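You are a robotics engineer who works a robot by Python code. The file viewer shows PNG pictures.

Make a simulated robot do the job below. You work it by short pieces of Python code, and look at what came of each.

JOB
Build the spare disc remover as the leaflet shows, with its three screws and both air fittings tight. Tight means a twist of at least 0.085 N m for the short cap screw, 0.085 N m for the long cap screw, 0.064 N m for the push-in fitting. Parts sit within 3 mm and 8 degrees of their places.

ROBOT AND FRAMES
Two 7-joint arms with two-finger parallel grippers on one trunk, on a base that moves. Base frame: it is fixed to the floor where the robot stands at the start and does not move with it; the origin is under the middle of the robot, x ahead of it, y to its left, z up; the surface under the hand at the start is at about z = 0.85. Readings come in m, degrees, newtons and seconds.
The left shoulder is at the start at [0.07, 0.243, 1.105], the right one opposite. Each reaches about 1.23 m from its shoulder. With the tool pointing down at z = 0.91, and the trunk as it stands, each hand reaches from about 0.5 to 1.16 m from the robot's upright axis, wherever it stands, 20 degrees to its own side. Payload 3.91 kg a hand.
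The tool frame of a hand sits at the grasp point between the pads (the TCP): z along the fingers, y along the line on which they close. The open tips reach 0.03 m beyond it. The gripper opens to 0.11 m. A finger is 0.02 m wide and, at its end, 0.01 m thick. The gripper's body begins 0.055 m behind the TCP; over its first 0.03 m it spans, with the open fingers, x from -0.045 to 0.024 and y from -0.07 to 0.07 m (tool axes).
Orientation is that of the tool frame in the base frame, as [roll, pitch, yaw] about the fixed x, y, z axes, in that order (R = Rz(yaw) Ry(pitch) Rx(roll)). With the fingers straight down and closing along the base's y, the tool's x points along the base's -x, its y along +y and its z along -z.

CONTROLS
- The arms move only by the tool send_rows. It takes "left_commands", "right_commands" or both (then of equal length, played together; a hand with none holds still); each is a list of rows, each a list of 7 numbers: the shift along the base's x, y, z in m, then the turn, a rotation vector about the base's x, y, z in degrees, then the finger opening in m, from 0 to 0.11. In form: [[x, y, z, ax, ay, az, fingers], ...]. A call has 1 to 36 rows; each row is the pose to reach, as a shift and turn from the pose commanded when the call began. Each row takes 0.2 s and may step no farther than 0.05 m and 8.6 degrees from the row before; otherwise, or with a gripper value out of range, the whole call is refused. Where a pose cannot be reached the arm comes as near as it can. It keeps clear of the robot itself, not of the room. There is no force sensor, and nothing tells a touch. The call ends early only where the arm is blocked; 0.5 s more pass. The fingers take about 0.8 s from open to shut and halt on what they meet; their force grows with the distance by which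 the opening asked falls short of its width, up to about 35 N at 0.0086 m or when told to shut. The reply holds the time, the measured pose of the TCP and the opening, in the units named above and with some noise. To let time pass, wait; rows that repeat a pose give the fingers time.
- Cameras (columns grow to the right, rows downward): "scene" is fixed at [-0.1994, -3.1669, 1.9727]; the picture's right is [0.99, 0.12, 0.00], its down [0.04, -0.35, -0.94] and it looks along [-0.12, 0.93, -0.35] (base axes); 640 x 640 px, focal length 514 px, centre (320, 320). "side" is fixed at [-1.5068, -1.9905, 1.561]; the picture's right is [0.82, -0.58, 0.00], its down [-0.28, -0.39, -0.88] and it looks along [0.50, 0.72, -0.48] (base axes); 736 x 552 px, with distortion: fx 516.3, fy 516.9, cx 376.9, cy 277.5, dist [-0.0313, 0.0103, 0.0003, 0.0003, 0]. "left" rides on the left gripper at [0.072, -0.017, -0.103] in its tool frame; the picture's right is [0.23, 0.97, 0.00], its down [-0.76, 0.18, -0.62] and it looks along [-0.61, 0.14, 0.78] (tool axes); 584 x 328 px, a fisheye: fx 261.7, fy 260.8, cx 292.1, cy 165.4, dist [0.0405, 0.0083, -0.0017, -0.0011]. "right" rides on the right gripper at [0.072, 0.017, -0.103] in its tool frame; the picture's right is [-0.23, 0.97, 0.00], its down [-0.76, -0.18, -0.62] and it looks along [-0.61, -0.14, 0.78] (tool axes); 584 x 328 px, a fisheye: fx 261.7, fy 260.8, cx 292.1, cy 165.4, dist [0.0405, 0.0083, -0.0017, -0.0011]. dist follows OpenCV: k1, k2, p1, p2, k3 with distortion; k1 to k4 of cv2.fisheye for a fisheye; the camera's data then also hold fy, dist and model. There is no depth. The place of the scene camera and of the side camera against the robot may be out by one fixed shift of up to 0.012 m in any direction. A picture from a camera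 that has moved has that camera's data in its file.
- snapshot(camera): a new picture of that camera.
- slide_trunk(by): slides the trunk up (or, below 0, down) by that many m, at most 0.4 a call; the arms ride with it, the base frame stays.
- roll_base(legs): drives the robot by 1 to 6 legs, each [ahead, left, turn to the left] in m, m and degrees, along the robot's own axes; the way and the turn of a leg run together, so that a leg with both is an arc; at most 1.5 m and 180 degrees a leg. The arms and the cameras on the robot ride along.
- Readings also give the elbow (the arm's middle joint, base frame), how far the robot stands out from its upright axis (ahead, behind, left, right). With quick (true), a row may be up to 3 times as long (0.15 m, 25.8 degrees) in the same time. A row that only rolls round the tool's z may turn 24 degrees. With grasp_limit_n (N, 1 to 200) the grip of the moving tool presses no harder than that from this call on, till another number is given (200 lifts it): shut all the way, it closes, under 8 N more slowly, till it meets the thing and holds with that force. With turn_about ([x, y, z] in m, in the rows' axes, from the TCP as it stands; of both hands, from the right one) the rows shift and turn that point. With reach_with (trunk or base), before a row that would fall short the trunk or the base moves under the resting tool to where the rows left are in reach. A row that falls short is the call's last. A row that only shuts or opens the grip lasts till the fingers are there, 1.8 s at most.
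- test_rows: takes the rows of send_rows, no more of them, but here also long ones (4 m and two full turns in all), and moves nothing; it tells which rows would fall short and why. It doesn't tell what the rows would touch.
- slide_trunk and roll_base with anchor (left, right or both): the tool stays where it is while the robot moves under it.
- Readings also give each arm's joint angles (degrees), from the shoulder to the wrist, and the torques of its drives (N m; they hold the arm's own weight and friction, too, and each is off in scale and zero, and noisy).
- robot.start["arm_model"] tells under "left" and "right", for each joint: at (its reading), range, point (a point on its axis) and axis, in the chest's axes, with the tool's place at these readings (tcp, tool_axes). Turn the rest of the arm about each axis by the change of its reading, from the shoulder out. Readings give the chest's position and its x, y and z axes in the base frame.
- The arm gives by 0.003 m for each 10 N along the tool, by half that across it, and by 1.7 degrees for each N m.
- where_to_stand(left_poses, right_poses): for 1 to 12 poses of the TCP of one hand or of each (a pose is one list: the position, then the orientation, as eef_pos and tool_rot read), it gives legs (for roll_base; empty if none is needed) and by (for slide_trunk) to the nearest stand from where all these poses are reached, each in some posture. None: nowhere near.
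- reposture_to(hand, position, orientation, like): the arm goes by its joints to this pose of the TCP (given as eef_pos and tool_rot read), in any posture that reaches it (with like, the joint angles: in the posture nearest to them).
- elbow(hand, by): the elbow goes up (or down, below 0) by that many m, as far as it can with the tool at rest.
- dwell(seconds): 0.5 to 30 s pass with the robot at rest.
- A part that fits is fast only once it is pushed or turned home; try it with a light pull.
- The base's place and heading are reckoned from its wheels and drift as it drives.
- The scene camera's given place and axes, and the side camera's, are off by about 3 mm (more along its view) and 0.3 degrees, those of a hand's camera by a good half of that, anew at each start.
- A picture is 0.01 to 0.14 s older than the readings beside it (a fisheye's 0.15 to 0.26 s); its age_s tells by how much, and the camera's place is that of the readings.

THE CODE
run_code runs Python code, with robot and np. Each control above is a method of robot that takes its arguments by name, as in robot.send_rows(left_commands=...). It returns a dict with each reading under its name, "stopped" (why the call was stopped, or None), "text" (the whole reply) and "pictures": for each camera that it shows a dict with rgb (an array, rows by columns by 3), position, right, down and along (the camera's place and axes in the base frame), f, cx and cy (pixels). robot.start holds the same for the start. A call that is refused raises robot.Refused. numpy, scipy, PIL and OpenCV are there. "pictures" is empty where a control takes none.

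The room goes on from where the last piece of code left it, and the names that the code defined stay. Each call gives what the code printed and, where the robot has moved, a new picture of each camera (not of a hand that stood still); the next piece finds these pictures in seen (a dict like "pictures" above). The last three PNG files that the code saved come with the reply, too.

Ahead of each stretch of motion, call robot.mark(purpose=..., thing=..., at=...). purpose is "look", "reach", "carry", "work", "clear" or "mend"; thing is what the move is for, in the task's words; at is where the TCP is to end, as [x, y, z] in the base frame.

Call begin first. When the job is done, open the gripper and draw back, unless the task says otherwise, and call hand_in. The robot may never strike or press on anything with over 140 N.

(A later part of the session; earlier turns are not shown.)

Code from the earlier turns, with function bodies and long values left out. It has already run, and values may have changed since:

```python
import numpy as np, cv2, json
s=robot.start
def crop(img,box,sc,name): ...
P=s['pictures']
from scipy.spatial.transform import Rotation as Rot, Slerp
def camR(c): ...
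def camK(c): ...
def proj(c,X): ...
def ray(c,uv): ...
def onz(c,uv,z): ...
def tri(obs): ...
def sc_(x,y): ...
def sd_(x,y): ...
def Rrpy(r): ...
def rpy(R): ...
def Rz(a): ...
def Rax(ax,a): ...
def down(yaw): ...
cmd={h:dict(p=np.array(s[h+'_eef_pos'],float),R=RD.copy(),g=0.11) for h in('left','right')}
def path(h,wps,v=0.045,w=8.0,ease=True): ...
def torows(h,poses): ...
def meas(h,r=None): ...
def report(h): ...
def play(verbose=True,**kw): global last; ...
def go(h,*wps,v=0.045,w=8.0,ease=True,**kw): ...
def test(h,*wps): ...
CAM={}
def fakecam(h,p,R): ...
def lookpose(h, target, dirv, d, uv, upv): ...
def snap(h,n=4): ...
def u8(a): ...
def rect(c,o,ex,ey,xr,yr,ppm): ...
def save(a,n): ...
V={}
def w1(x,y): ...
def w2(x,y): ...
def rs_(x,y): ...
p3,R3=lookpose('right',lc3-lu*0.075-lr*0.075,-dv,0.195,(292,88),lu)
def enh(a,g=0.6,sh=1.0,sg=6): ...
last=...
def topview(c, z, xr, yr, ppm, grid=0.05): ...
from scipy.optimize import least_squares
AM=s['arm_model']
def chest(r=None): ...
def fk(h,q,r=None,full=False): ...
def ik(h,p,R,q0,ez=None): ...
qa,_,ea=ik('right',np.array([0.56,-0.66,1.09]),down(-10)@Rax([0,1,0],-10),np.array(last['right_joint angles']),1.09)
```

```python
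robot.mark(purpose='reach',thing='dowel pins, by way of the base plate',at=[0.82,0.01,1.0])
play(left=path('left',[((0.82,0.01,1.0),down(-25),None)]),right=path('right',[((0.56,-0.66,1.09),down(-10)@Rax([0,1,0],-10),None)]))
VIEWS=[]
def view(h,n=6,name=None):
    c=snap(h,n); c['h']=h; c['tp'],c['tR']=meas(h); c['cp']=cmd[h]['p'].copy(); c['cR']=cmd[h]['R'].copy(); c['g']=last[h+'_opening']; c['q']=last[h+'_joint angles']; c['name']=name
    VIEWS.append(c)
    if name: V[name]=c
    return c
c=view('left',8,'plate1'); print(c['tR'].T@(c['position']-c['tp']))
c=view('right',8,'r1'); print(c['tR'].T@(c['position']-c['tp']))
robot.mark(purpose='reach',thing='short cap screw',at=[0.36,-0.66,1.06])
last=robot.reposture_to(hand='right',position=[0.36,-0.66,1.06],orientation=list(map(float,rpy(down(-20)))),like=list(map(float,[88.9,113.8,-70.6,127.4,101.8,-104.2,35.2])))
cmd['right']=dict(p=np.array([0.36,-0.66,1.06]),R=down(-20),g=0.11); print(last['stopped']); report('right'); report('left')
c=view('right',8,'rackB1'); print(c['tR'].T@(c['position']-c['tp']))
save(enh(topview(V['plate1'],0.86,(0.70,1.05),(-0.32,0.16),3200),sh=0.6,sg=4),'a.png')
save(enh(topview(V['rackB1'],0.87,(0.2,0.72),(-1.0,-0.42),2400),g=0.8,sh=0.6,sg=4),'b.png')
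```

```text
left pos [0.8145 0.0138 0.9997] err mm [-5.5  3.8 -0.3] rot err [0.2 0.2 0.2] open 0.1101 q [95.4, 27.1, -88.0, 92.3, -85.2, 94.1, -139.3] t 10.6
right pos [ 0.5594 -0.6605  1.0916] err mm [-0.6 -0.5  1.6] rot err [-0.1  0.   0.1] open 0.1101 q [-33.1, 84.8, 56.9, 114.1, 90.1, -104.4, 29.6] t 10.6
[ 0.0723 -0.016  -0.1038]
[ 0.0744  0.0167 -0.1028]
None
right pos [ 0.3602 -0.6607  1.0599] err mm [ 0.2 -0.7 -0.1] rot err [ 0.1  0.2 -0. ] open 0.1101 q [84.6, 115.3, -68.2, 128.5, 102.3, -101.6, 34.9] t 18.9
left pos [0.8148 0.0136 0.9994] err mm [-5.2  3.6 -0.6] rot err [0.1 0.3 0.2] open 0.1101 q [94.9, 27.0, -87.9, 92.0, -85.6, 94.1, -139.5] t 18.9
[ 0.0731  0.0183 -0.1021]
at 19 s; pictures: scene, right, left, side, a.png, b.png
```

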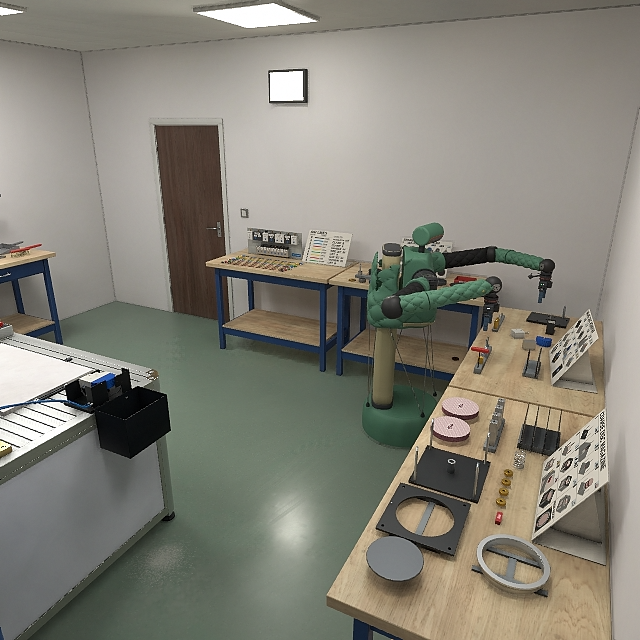

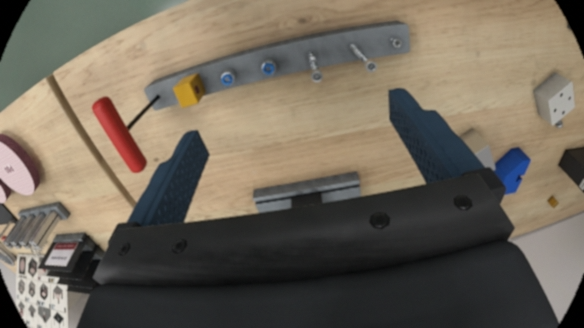

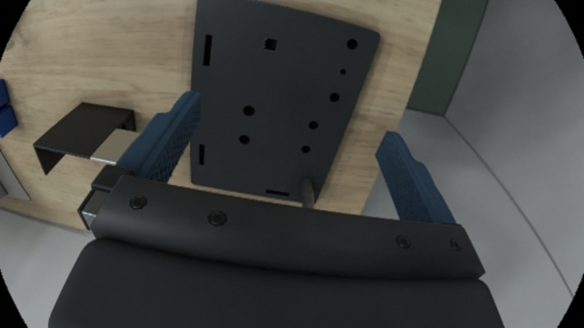

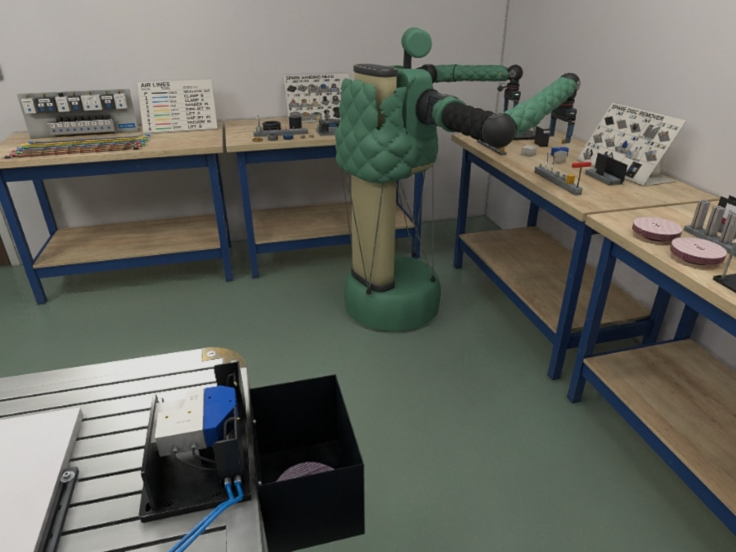

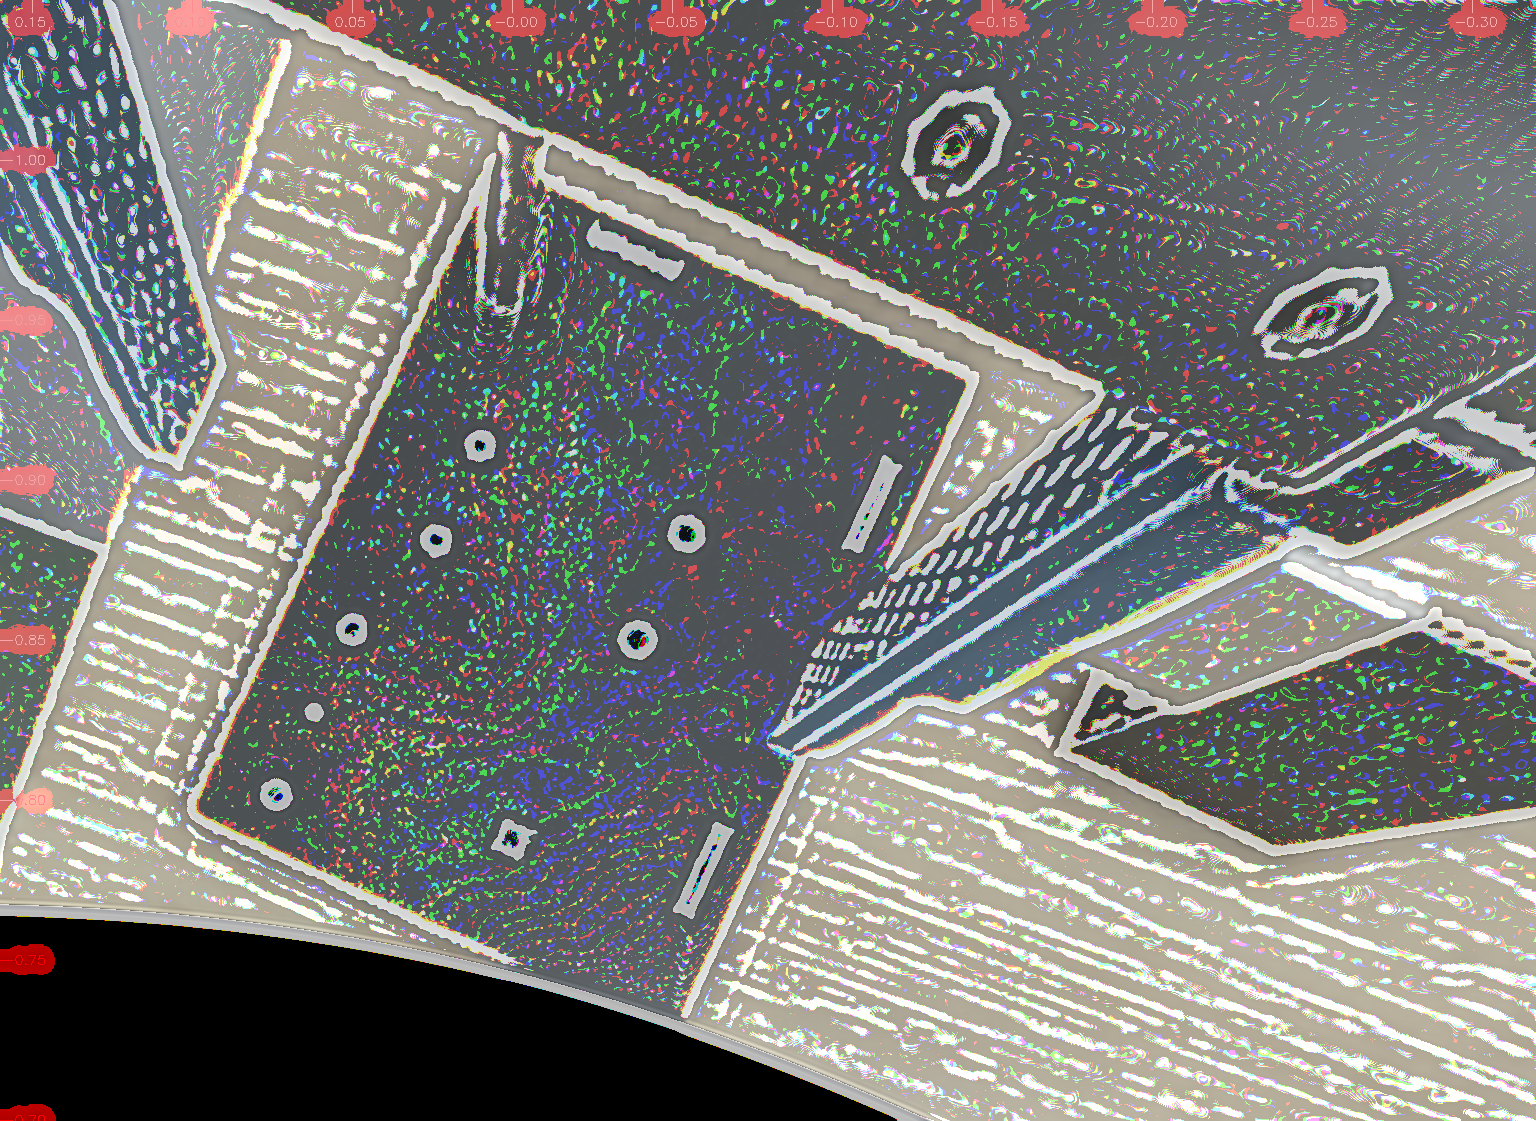

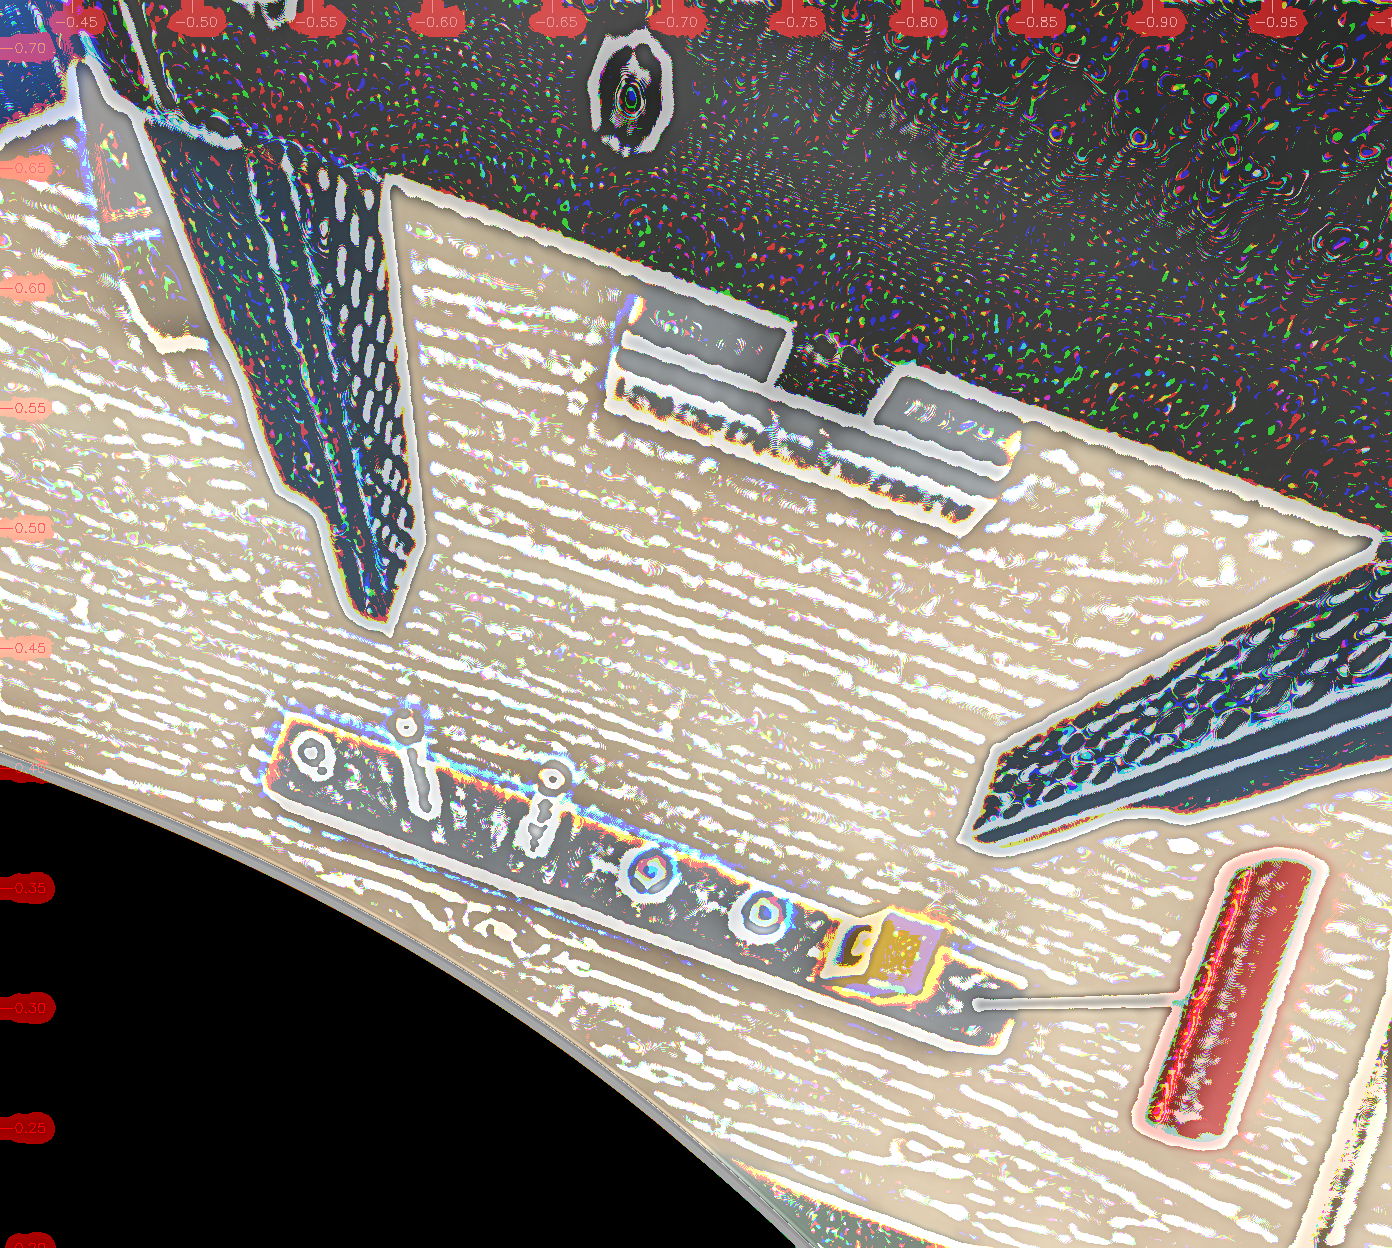

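```python
def enh(a,g=0.7,sh=0.7,sg=4):
    a=np.clip(np.asarray(a,np.float32),0,255); a=a+sh*(a-cv2.GaussianBlur(a,(0,0),sg)); a=np.clip(a,0,255)/255
    return (a**g)*255
def zoom(c,box,sc,g=0.7,sh=0.7,ticks=10,pts=None,lines=None):
    x0,y0,x1,y1=box
    X,Y=np.meshgrid(x0+np.arange(int((x1-x0)*sc))/sc,y0+np.arange(int((y1-y0)*sc))/sc)
    a=cv2.remap(np.asarray(c['rgb'],np.float32),X.astype(np.float32),Y.astype(np.float32),cv2.INTER_LANCZOS4)
    a=np.ascontiguousarray(u8(enh(a,g,sh,sc*1.2)))
    if ticks:
        for x in range(int(np.ceil(x0/ticks))*ticks,int(x1),ticks):
            q=int(round((x-x0)*sc)); cv2.line(a,(q,0),(q,8),(255,0,0),1); cv2.putText(a,str(x),(q-12,20),0,0.4,(255,0,0),1)
        for y in range(int(np.ceil(y0/ticks))*ticks,int(y1),ticks):
            q=int(round((y-y0)*sc)); cv2.line(a,(0,q),(8,q),(255,0,0),1); cv2.putText(a,str(y),(10,q+4),0,0.4,(255,0,0),1)
    cols=[(0,255,0),(255,0,255),(0,255,255),(255,255,0),(255,80,0)]
    if pts is not None:
        for u in (proj(c,pts)-[x0,y0])*sc:
            if np.abs(u).max()<5000: cv2.drawMarker(a,tuple(int(round(t)) for t in u),(0,255,0),cv2.MARKER_CROSS,9,1)
    if lines is not None:
        for i,grp in enumerate(lines):
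            for L in (grp if isinstance(grp,list) else [grp]):
                u=(proj(c,L)-[x0,y0])*sc
                cv2.polylines(a,[np.round(u*16).astype(np.int32)],False,cols[i%5],1,cv2.LINE_AA,4)
    return a
V['plate1b']=view('left',8,'plate1b')
save(zoom(V['plate1b'],(170,0,400,220),6,ticks=20),'a.png')
save(zoom(V['rackB1'],(80,10,420,180),4.6,g=0.9,ticks=20),'b.png')
save(zoom(V['plate1b'],(0,70,170,210),8,ticks=20),'c.png')
```

```text
at 19 s; pictures: a.png, b.png, c.png
```

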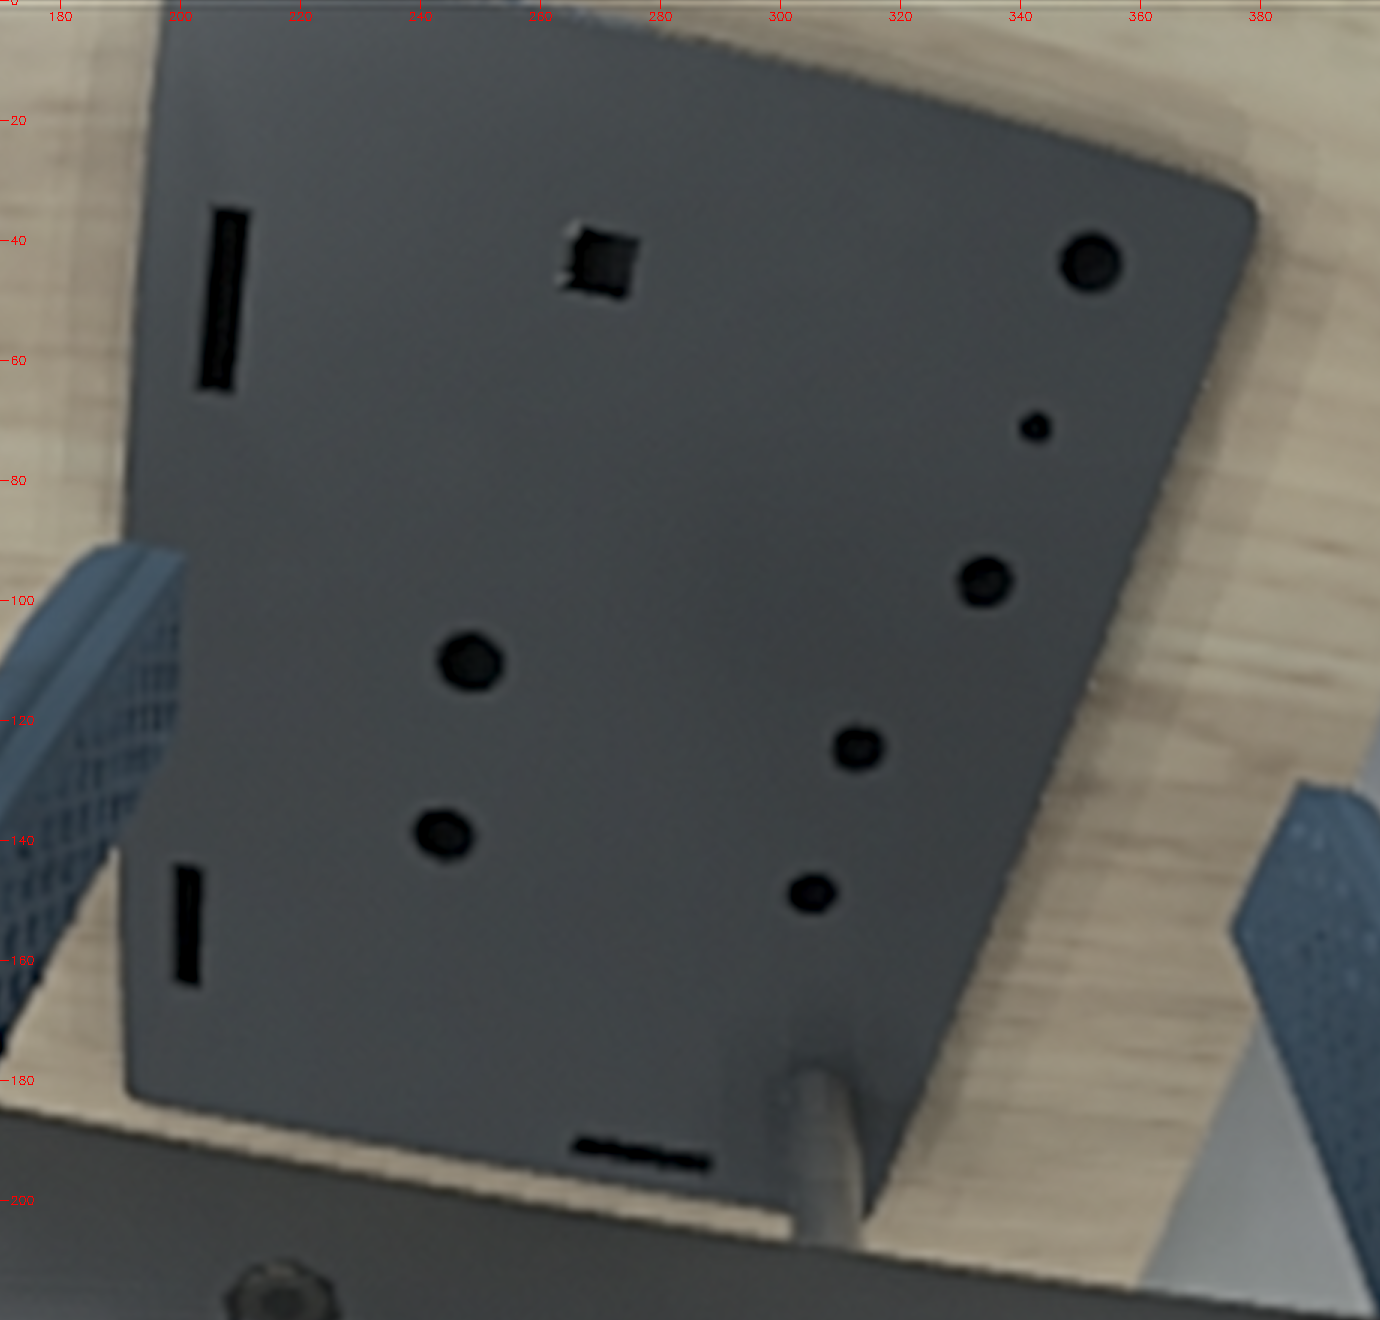

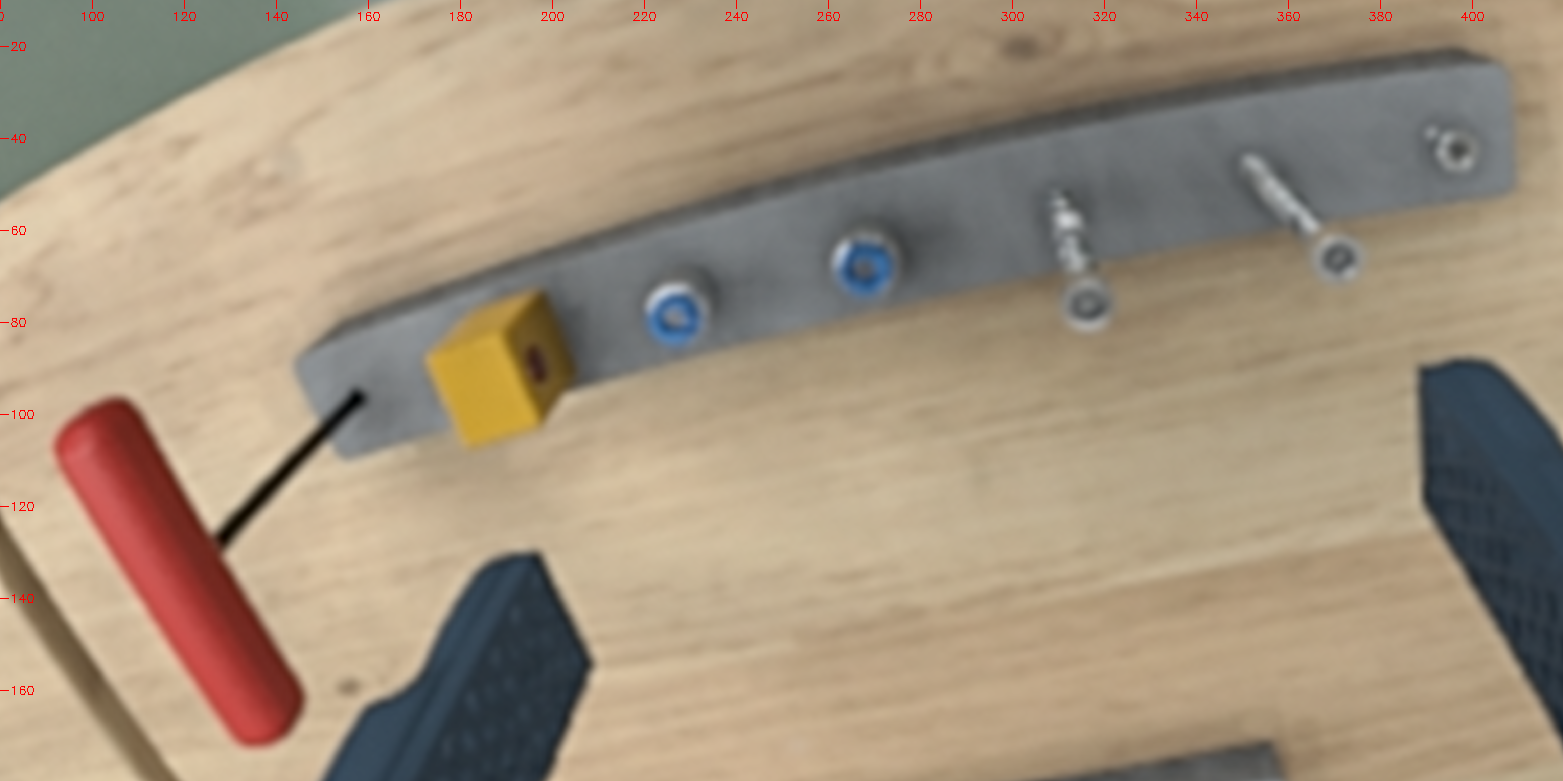

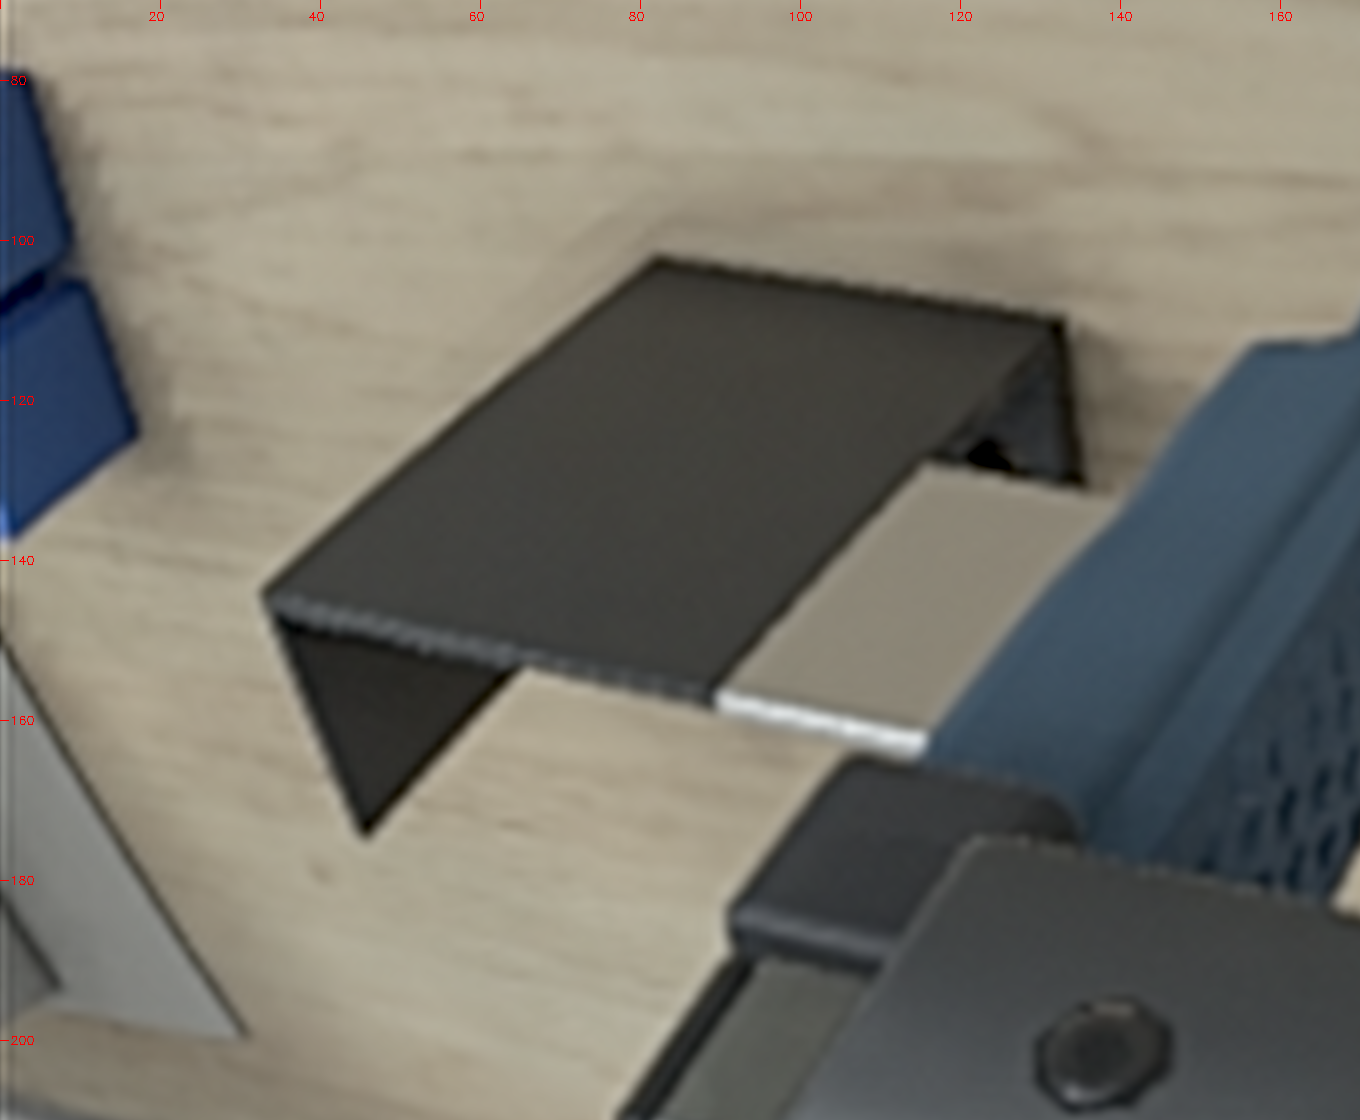

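```python
def patch(c,X,r,ppm=10000,gray=True):
    n=int(round(r*ppm)); t=np.arange(-n,n+1)/ppm
    A,B=np.meshgrid(t,t,indexing='ij'); W=np.stack([X[0]+A,X[1]+B,np.full_like(A,X[2])],-1)
    uv=proj(c,W.reshape(-1,3)).reshape(A.shape+(2,)).astype(np.float32)
    im=cv2.remap(np.asarray(c['rgb'],np.float32),uv[...,0],uv[...,1],cv2.INTER_CUBIC)
    return (im.mean(2) if gray else im),A,B
def hole(c,X,r=0.009):
    X=np.array(X,float)
    for it in range(3):
        im,A,B=patch(c,X,r); rr=np.hypot(A,B)
        ring=(rr>r*0.85)&(rr<r)
        co=np.linalg.lstsq(np.c_[np.ones(ring.sum()),A[ring],B[ring]],im[ring],rcond=None)[0]; bg=co[0]+co[1]*A+co[2]*B
        rel=im/bg; lo=np.percentile(rel[rr<r*0.85],3); th=(1+lo)/2+0.05
        m=((rel<th)&(rr<r*0.9)).astype(np.uint8)
        n,lab,st,ce=cv2.connectedComponentsWithStats(m)
        if n<2: return None,0
        k=1+np.argmax(st[1:,4]); m=(lab==k).astype(np.uint8)
        cs,_=cv2.findContours(m,cv2.RETR_EXTERNAL,cv2.CHAIN_APPROX_NONE); m=cv2.drawContours(m*0,cs,-1,1,-1)>0
        X=X+[A[m].mean(),B[m].mean(),0]
    return X,2*np.sqrt(m.sum()/np.pi)/10000
c=V['plate1b']
names=['d1','sc','d2','d3','d4','s1','s2','sq']
px=[(351.7,43.7),(342.6,71.2),(334.2,96.9),(313,124.6),(305.3,148.8),(248.5,110.2),(244,139),(270,44)]
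H0={}
for n,u in zip(names,px):
    X,d=hole(c,onz(c,u,0.86)[0],0.010); X1,_=hole(V['plate1'],X,0.010); H0[n]=X
    out=[n,X,round(d*1e3,2),(X1-X)*1e3]
    if n not in('sq','d1'):
        X2,d2=hole(V['L0'],X,0.011); T,e=tri([(c,proj(c,X)[0]),(V['L0'],proj(V['L0'],X2)[0])]); out+=[(X2-X)*1e3,T,e]
    print(*out)
```

```text
d1 [0.8024 0.0733 0.86  ] 10.13 [-0.6789  0.4863  0.    ]
sc [0.828  0.0614 0.86  ] 5.6 [-0.472   0.5133  0.    ] [-2.554   1.1627  0.    ] [0.8255 0.0603 0.8665] [array([-0.3, -0.2]), array([0.1, 0.2])]
d2 [0.8537 0.0497 0.86  ] 9.91 [-0.3461  0.3687  0.    ] [-2.6696  1.0744  0.    ] [0.8508 0.0489 0.8658] [array([-0.3, -0.2]), array([0.1, 0.2])]
d3 [0.8815 0.0234 0.86  ] 9.89 [-0.2582  0.3247  0.    ] [-2.5709  1.3348  0.    ] [0.8784 0.0234 0.8651] [array([-0.2, -0.1]), array([0.1, 0.1])]
d4 [0.9108 0.0099 0.86  ] 9.86 [-0.0262  0.1114  0.    ] [-2.5646  1.314   0.    ] [0.9075 0.0101 0.8646] [array([-0.2, -0.1]), array([0.1, 0.1])]
s1 [ 0.8505 -0.039   0.86  ] 12.09 [-0.3157 -0.1456  0.    ] [-2.0935  0.8149  0.    ] [ 0.8486 -0.0385  0.8632] [array([-0.4, -0.3]), array([0.1, 0.3])]
s2 [ 0.8835 -0.0543  0.86  ] 11.96 [-0.1938 -0.1559  0.    ] [-2.2594  1.4289  0.    ] [ 0.881  -0.0532  0.8639] [array([-0.3, -0.2]), array([0.1, 0.2])]
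sq [ 0.7886 -0.0002  0.86  ] 11.13 [-0.8378  0.16    0.    ]
at 19 s; pictures: none, as the robot has not moved
```

```python
for k in('plate1','plate1b'):
    c=V[k]; print(k,c['position'],c['tp'],c['age_s'],c['tR'].T@(c['position']-c['tp']),c['along'],rpy(c['tR']))
for i in range(5):
    c=robot.snapshot(camera='left')['pictures']['left']; print(c['position'],c['along'],c['age_s'],[np.round((hole(c,H0[n],0.01)[0]-H0[n])[:2]*1e3,2) for n in('d1','d4','s2')])
for n in('d1','d4','s1','s2','sq'):
    print(n,proj(V['plate1'],hole(V['plate1'],H0[n],0.01)[0])-proj(V['plate1b'],H0[n]))
```

```text
plate1 [0.7426 0.0292 1.1038] [0.8145 0.0138 0.9997] 0.187 [ 0.0723 -0.016  -0.1038] [ 0.6071 -0.1248 -0.7848] [179.9  -0.3 155.2]
plate1b [0.7429 0.0291 1.1035] [0.8148 0.0136 0.9994] 0.177 [ 0.0723 -0.0161 -0.1037] [ 0.6066 -0.1248 -0.7851] [180.   -0.3 155.2]
[0.7429 0.0291 1.1035] [ 0.6066 -0.1248 -0.7851] 0.177 [array([-0., -0.]), array([-0.02, -0.04]), array([ 0.02, -0.01])]
[0.7429 0.0291 1.1035] [ 0.6066 -0.1248 -0.7851] 0.177 [array([ 0.01, -0.  ]), array([ 0.02, -0.01]), array([0.02, 0.02])]
[0.7429 0.0291 1.1035] [ 0.6066 -0.1248 -0.7851] 0.177 [array([-0.  ,  0.01]), array([-0.03, -0.01]), array([0.01, 0.  ])]
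[0.7429 0.0291 1.1035] [ 0.6066 -0.1248 -0.7851] 0.177 [array([-0.02, -0.01]), array([0.02, 0.03]), array([0.  , 0.02])]
[0.7429 0.0291 1.1035] [ 0.6066 -0.1248 -0.7851] 0.177 [array([-0.01,  0.01]), array([ 0.02, -0.01]), array([-0.  , -0.01])]
d1 [[ 0.2684 -0.6564]]
d4 [[ 0.0116 -0.0972]]
s1 [[-0.2205 -0.2307]]
s2 [[-0.1782 -0.1613]]
sq [[-0.0831 -0.7746]]
at 19 s; pictures: none, as the robot has not moved
```

```python
def rebase(h):
    p,R=meas(h); cmd[h]['p']=p.copy()
def go(h,*wps,v=0.045,w=8.0,ease=True,hold=0,**kw):
    ps=path(h,wps,v,w,ease); ps+=[ps[-1]]*hold
    return play(**{h:ps},**kw)
rebase('left')
robot.mark(purpose='reach',thing='first dowel pin',at=[0.585,-0.06,0.975])
go('left',((0.585,-0.06,0.975),down(-22),0.03),hold=2)
c=view('left',6,'rackA1'); print(c['tR'].T@(c['position']-c['tp']))
save(zoom(c,(90,0,450,170),4.3,g=0.9,ticks=20),'a.png')
```

```text
left pos [ 0.5871 -0.061   0.9781] err mm [ 2.1 -1.   3.1] rot err [ 0.3  0.1 -0. ] open 0.0298 q [95.1, 25.5, -87.8, 118.6, -84.1, 91.7, -108.7] t 20.7
[ 0.0718 -0.0176 -0.1032]
at 21 s; pictures: scene, left, side, a.png
```

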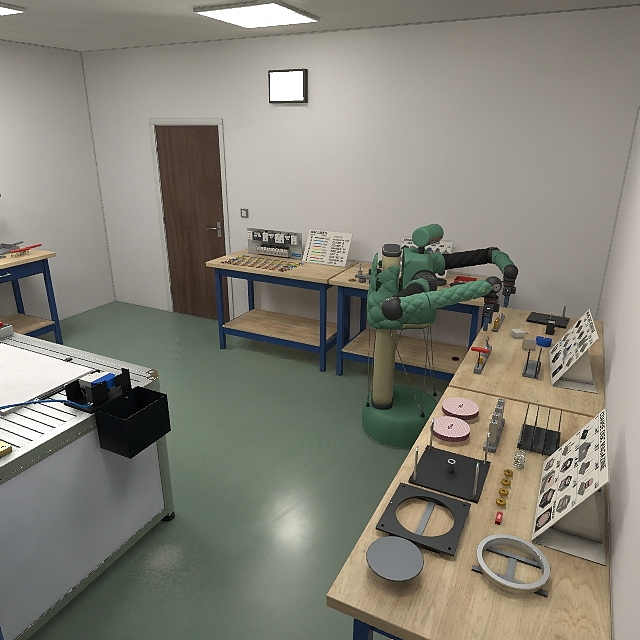

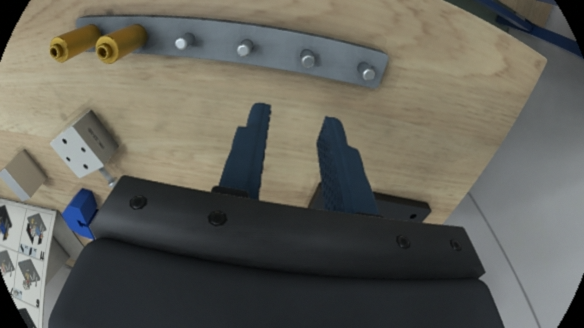

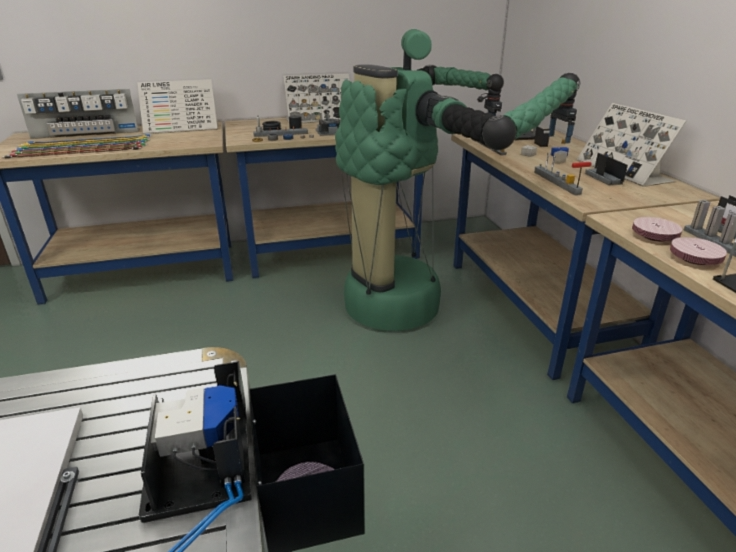

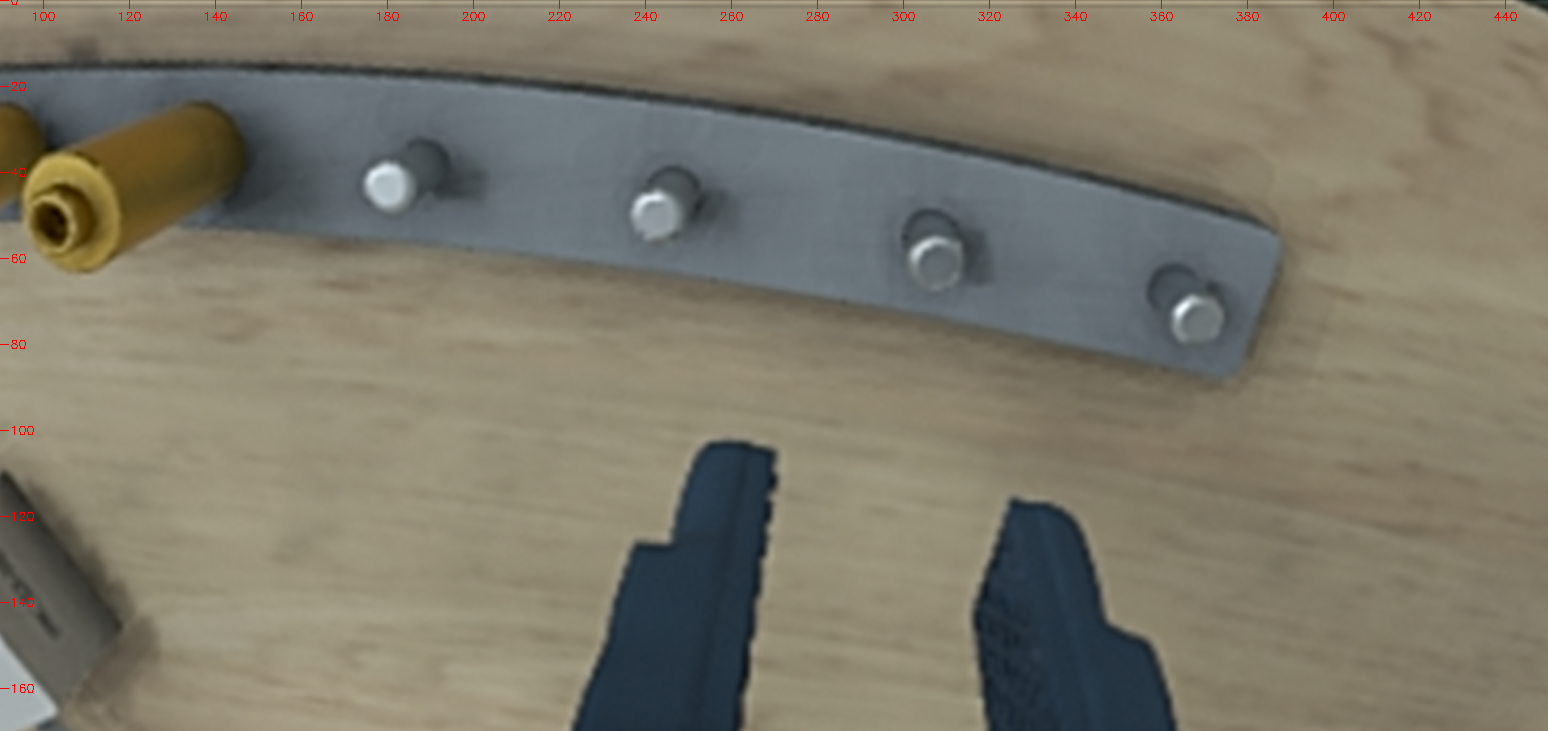

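```python
def vfit(c,base,top,z0):
    B=onz(c,base,z0)[0]
    o=least_squares(lambda z:proj(c,[B[0],B[1],z[0]])[0]-top,[z0+.02]); return B,o.x[0],o.fun
c=V['rackA1']
for b,t in [((362.5,67.3),(368.5,74.3)),((306.3,54.8),(307.6,61.3)),((246.5,44.7),(242.5,50)),((188.8,38.3),(180,43.3)),((135.5,35.5),(106.7,49.3))]:
    print(vfit(c,b,t,0.86))
def fingerlines(c,g=None):
    g=c['g'] if g is None else g; out=[]
    for sg in(-1,1):
        y=sg*g/2
        L=np.array([[.01,y,-.04],[.01,y,.03],[-.01,y,.03],[-.01,y,-.04]]); L2=np.array([[.01,y,.03],[.01,y+sg*.01,.03],[.01,y+sg*.01,.01]])
        for l in(L,L2):
            l=np.vstack([np.linspace(a,b,8) for a,b in zip(l[:-1],l[1:])]); out.append(l)
    M=camR(c)@CAM0[c['h']][1].T; p=c['position']-M@CAM0[c['h']][0]
    return [p+l@M.T for l in out]
CAM0={'left':(np.array([.072,-.017,-.103]),CAM['left'][1]),'right':(np.array([.072,.017,-.103]),CAM['right'][1])}
save(zoom(c,(200,85,390,215),8,g=0.5,lines=[fingerlines(c)]),'a.png')
c=V['plate1b']
save(zoom(c,(100,70,480,230),4,g=0.6,ticks=20,lines=[fingerlines(c)]),'b.png')
```

```text
(array([0.5893, 0.0007, 0.86  ]), np.float64(0.8796697852458396), array([-0.2804,  0.2202]))
(array([ 0.5722, -0.0469,  0.86  ]), np.float64(0.8804356282243928), array([ 0.0819, -0.0174]))
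(array([ 0.5549, -0.0948,  0.86  ]), np.float64(0.879613844284286), array([0.1561, 0.1102]))
(array([ 0.5379, -0.1424,  0.86  ]), np.float64(0.880207725312577), array([0.1623, 0.2626]))
(array([ 0.5207, -0.1915,  0.86  ]), np.float64(0.9054269981612868), array([-0.141 , -0.2853]))
at 21 s; pictures: a.png, b.png
```

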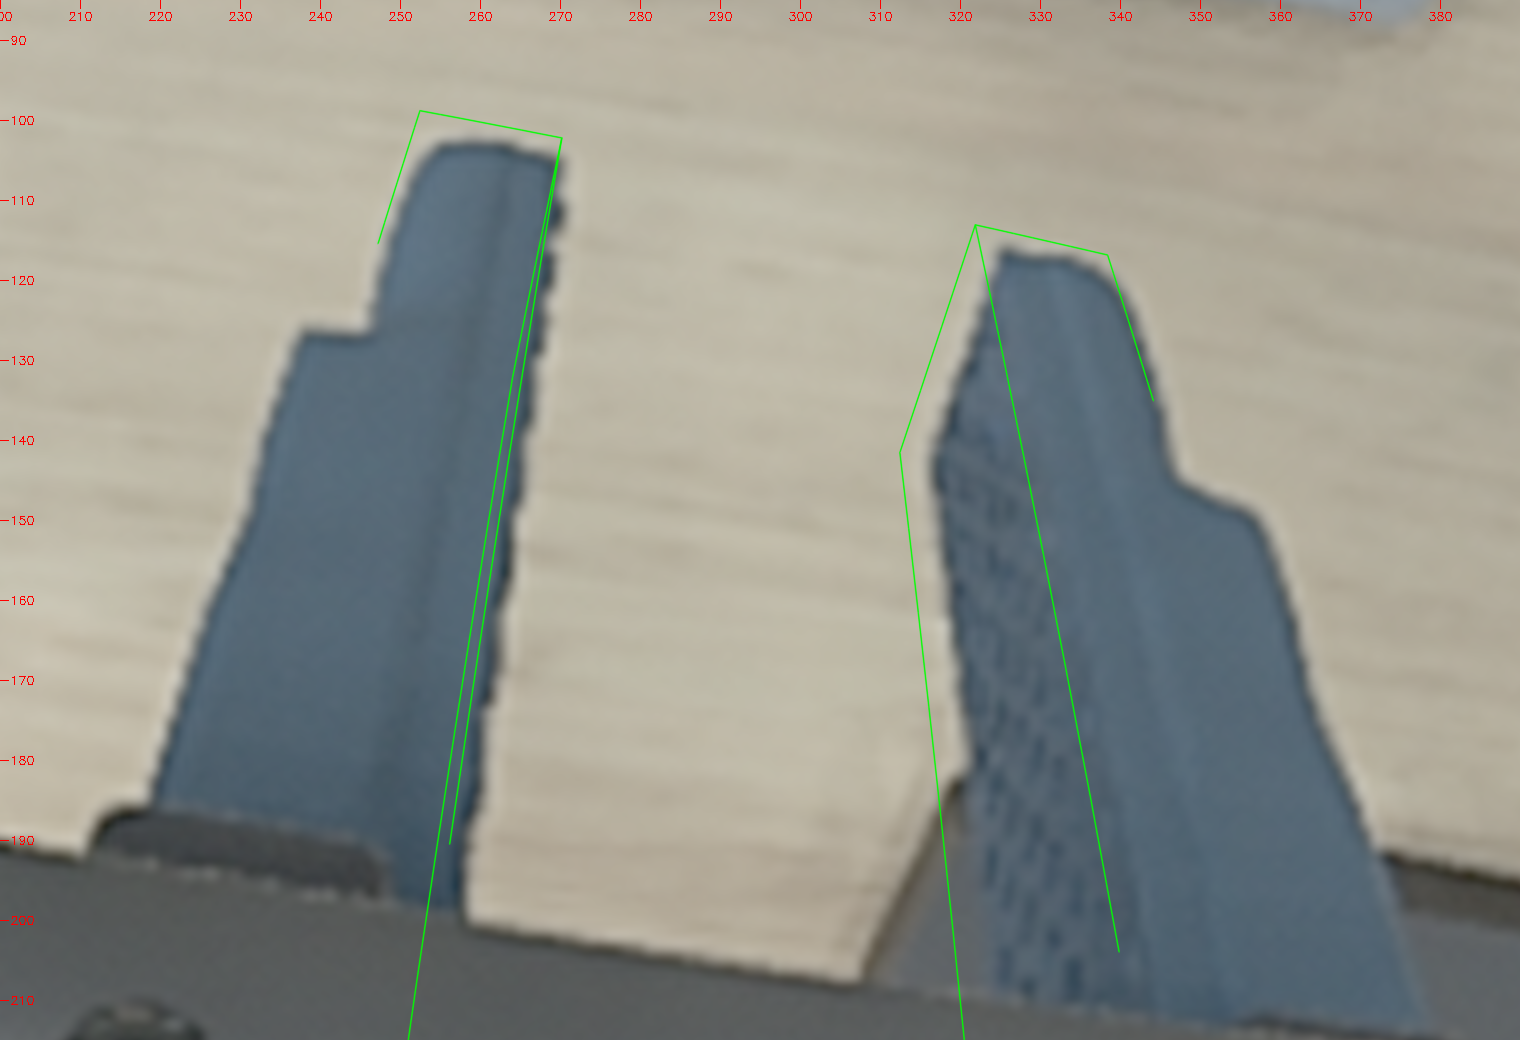

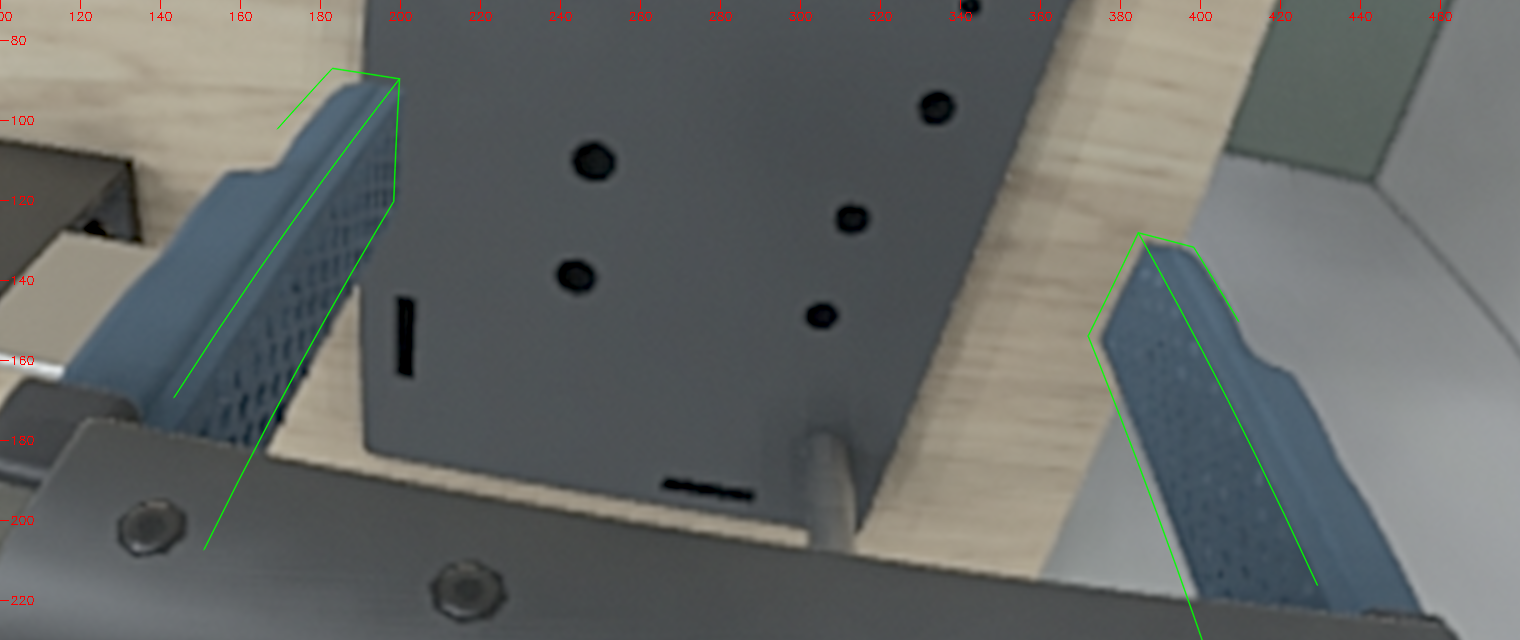

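```python
def toolcam(h,t,rv=(0,0,0)):
    c=dict(P[h]); c['position']=np.array(t); M=Rot.from_rotvec(np.radians(rv)).as_matrix()@CAM0[h][1]; c['right'],c['down'],c['along']=M.T; return c
# exact nominal axes from the mean of readings
for h in('left','right'):
    Ms=[v['tR'].T@camR(v) for v in VIEWS if v['h']==h]+[CAM[h][1]]
    print(h,Rot.from_matrix(np.array(Ms)).mean().as_matrix())
cy_,sy_=np.cos(np.radians(13.15)),np.sin(np.radians(13.15)); ct,st=np.cos(np.radians(38.5)),np.sin(np.radians(38.5))
for h,sg in(('left',1),('right',-1)):
    r=np.array([sg*sy_,cy_,0]); a=np.array([-st*cy_,sg*st*sy_,ct]); CAM0[h]=(CAM0[h][0],np.stack([r,np.cross(a,r),a],1)); print(CAM0[h][1])
ob=[(0.0298,1,-1,(270.3,104.9)),(0.0298,1,1,(325.4,116.0)),(0.0298,-1,1,(316.6,142.5)),(0.1101,1,-1,(201,92.3)),(0.1101,-1,-1,(199.8,122)),(0.1101,1,1,(386.3,130.3)),(0.1101,-1,1,(375.5,155))]
def f(x):
    c=toolcam('left',x[:3]); return np.concatenate([proj(c,[sx*x[3]/2,sy*(g+x[4])/2,0.03])[0]-u for g,sx,sy,u in ob])
o=least_squares(f,[.072,-.017,-.103,.02,0]); print(o.x,o.fun)
save(np.hstack([zoom(V['rackB1'],(165,115,225,185),10,g=0.6),zoom(V['rackB1'],(375,75,435,145),10,g=0.6)]),'a.png')
save(np.hstack([zoom(V['plate1b'],(165,75,225,145),10,g=0.6),zoom(V['plate1b'],(365,115,425,185),10,g=0.6)]),'b.png')
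```

```text
left [[ 0.2261 -0.7617 -0.6072]
 [ 0.9741  0.1766  0.1413]
 [-0.0004 -0.6234  0.7819]]
right [[-0.2279 -0.7622 -0.6059]
 [ 0.9737 -0.1779 -0.1425]
 [ 0.0009 -0.6224  0.7827]]
[[ 0.2275 -0.7621 -0.6062]
 [ 0.9738  0.178   0.1416]
 [ 0.     -0.6225  0.7826]]
[[-0.2275 -0.7621 -0.6062]
 [ 0.9738 -0.178  -0.1416]
 [ 0.     -0.6225  0.7826]]
[ 0.0738 -0.0187 -0.1044  0.0192  0.0025] [ 0.2059 -0.2881  0.1911  0.2449 -0.1874  0.4664  0.1307 -0.2026 -0.1004 -0.9697  0.4039  0.6388 -0.8159  0.153 ]
at 21 s; pictures: a.png, b.png
```

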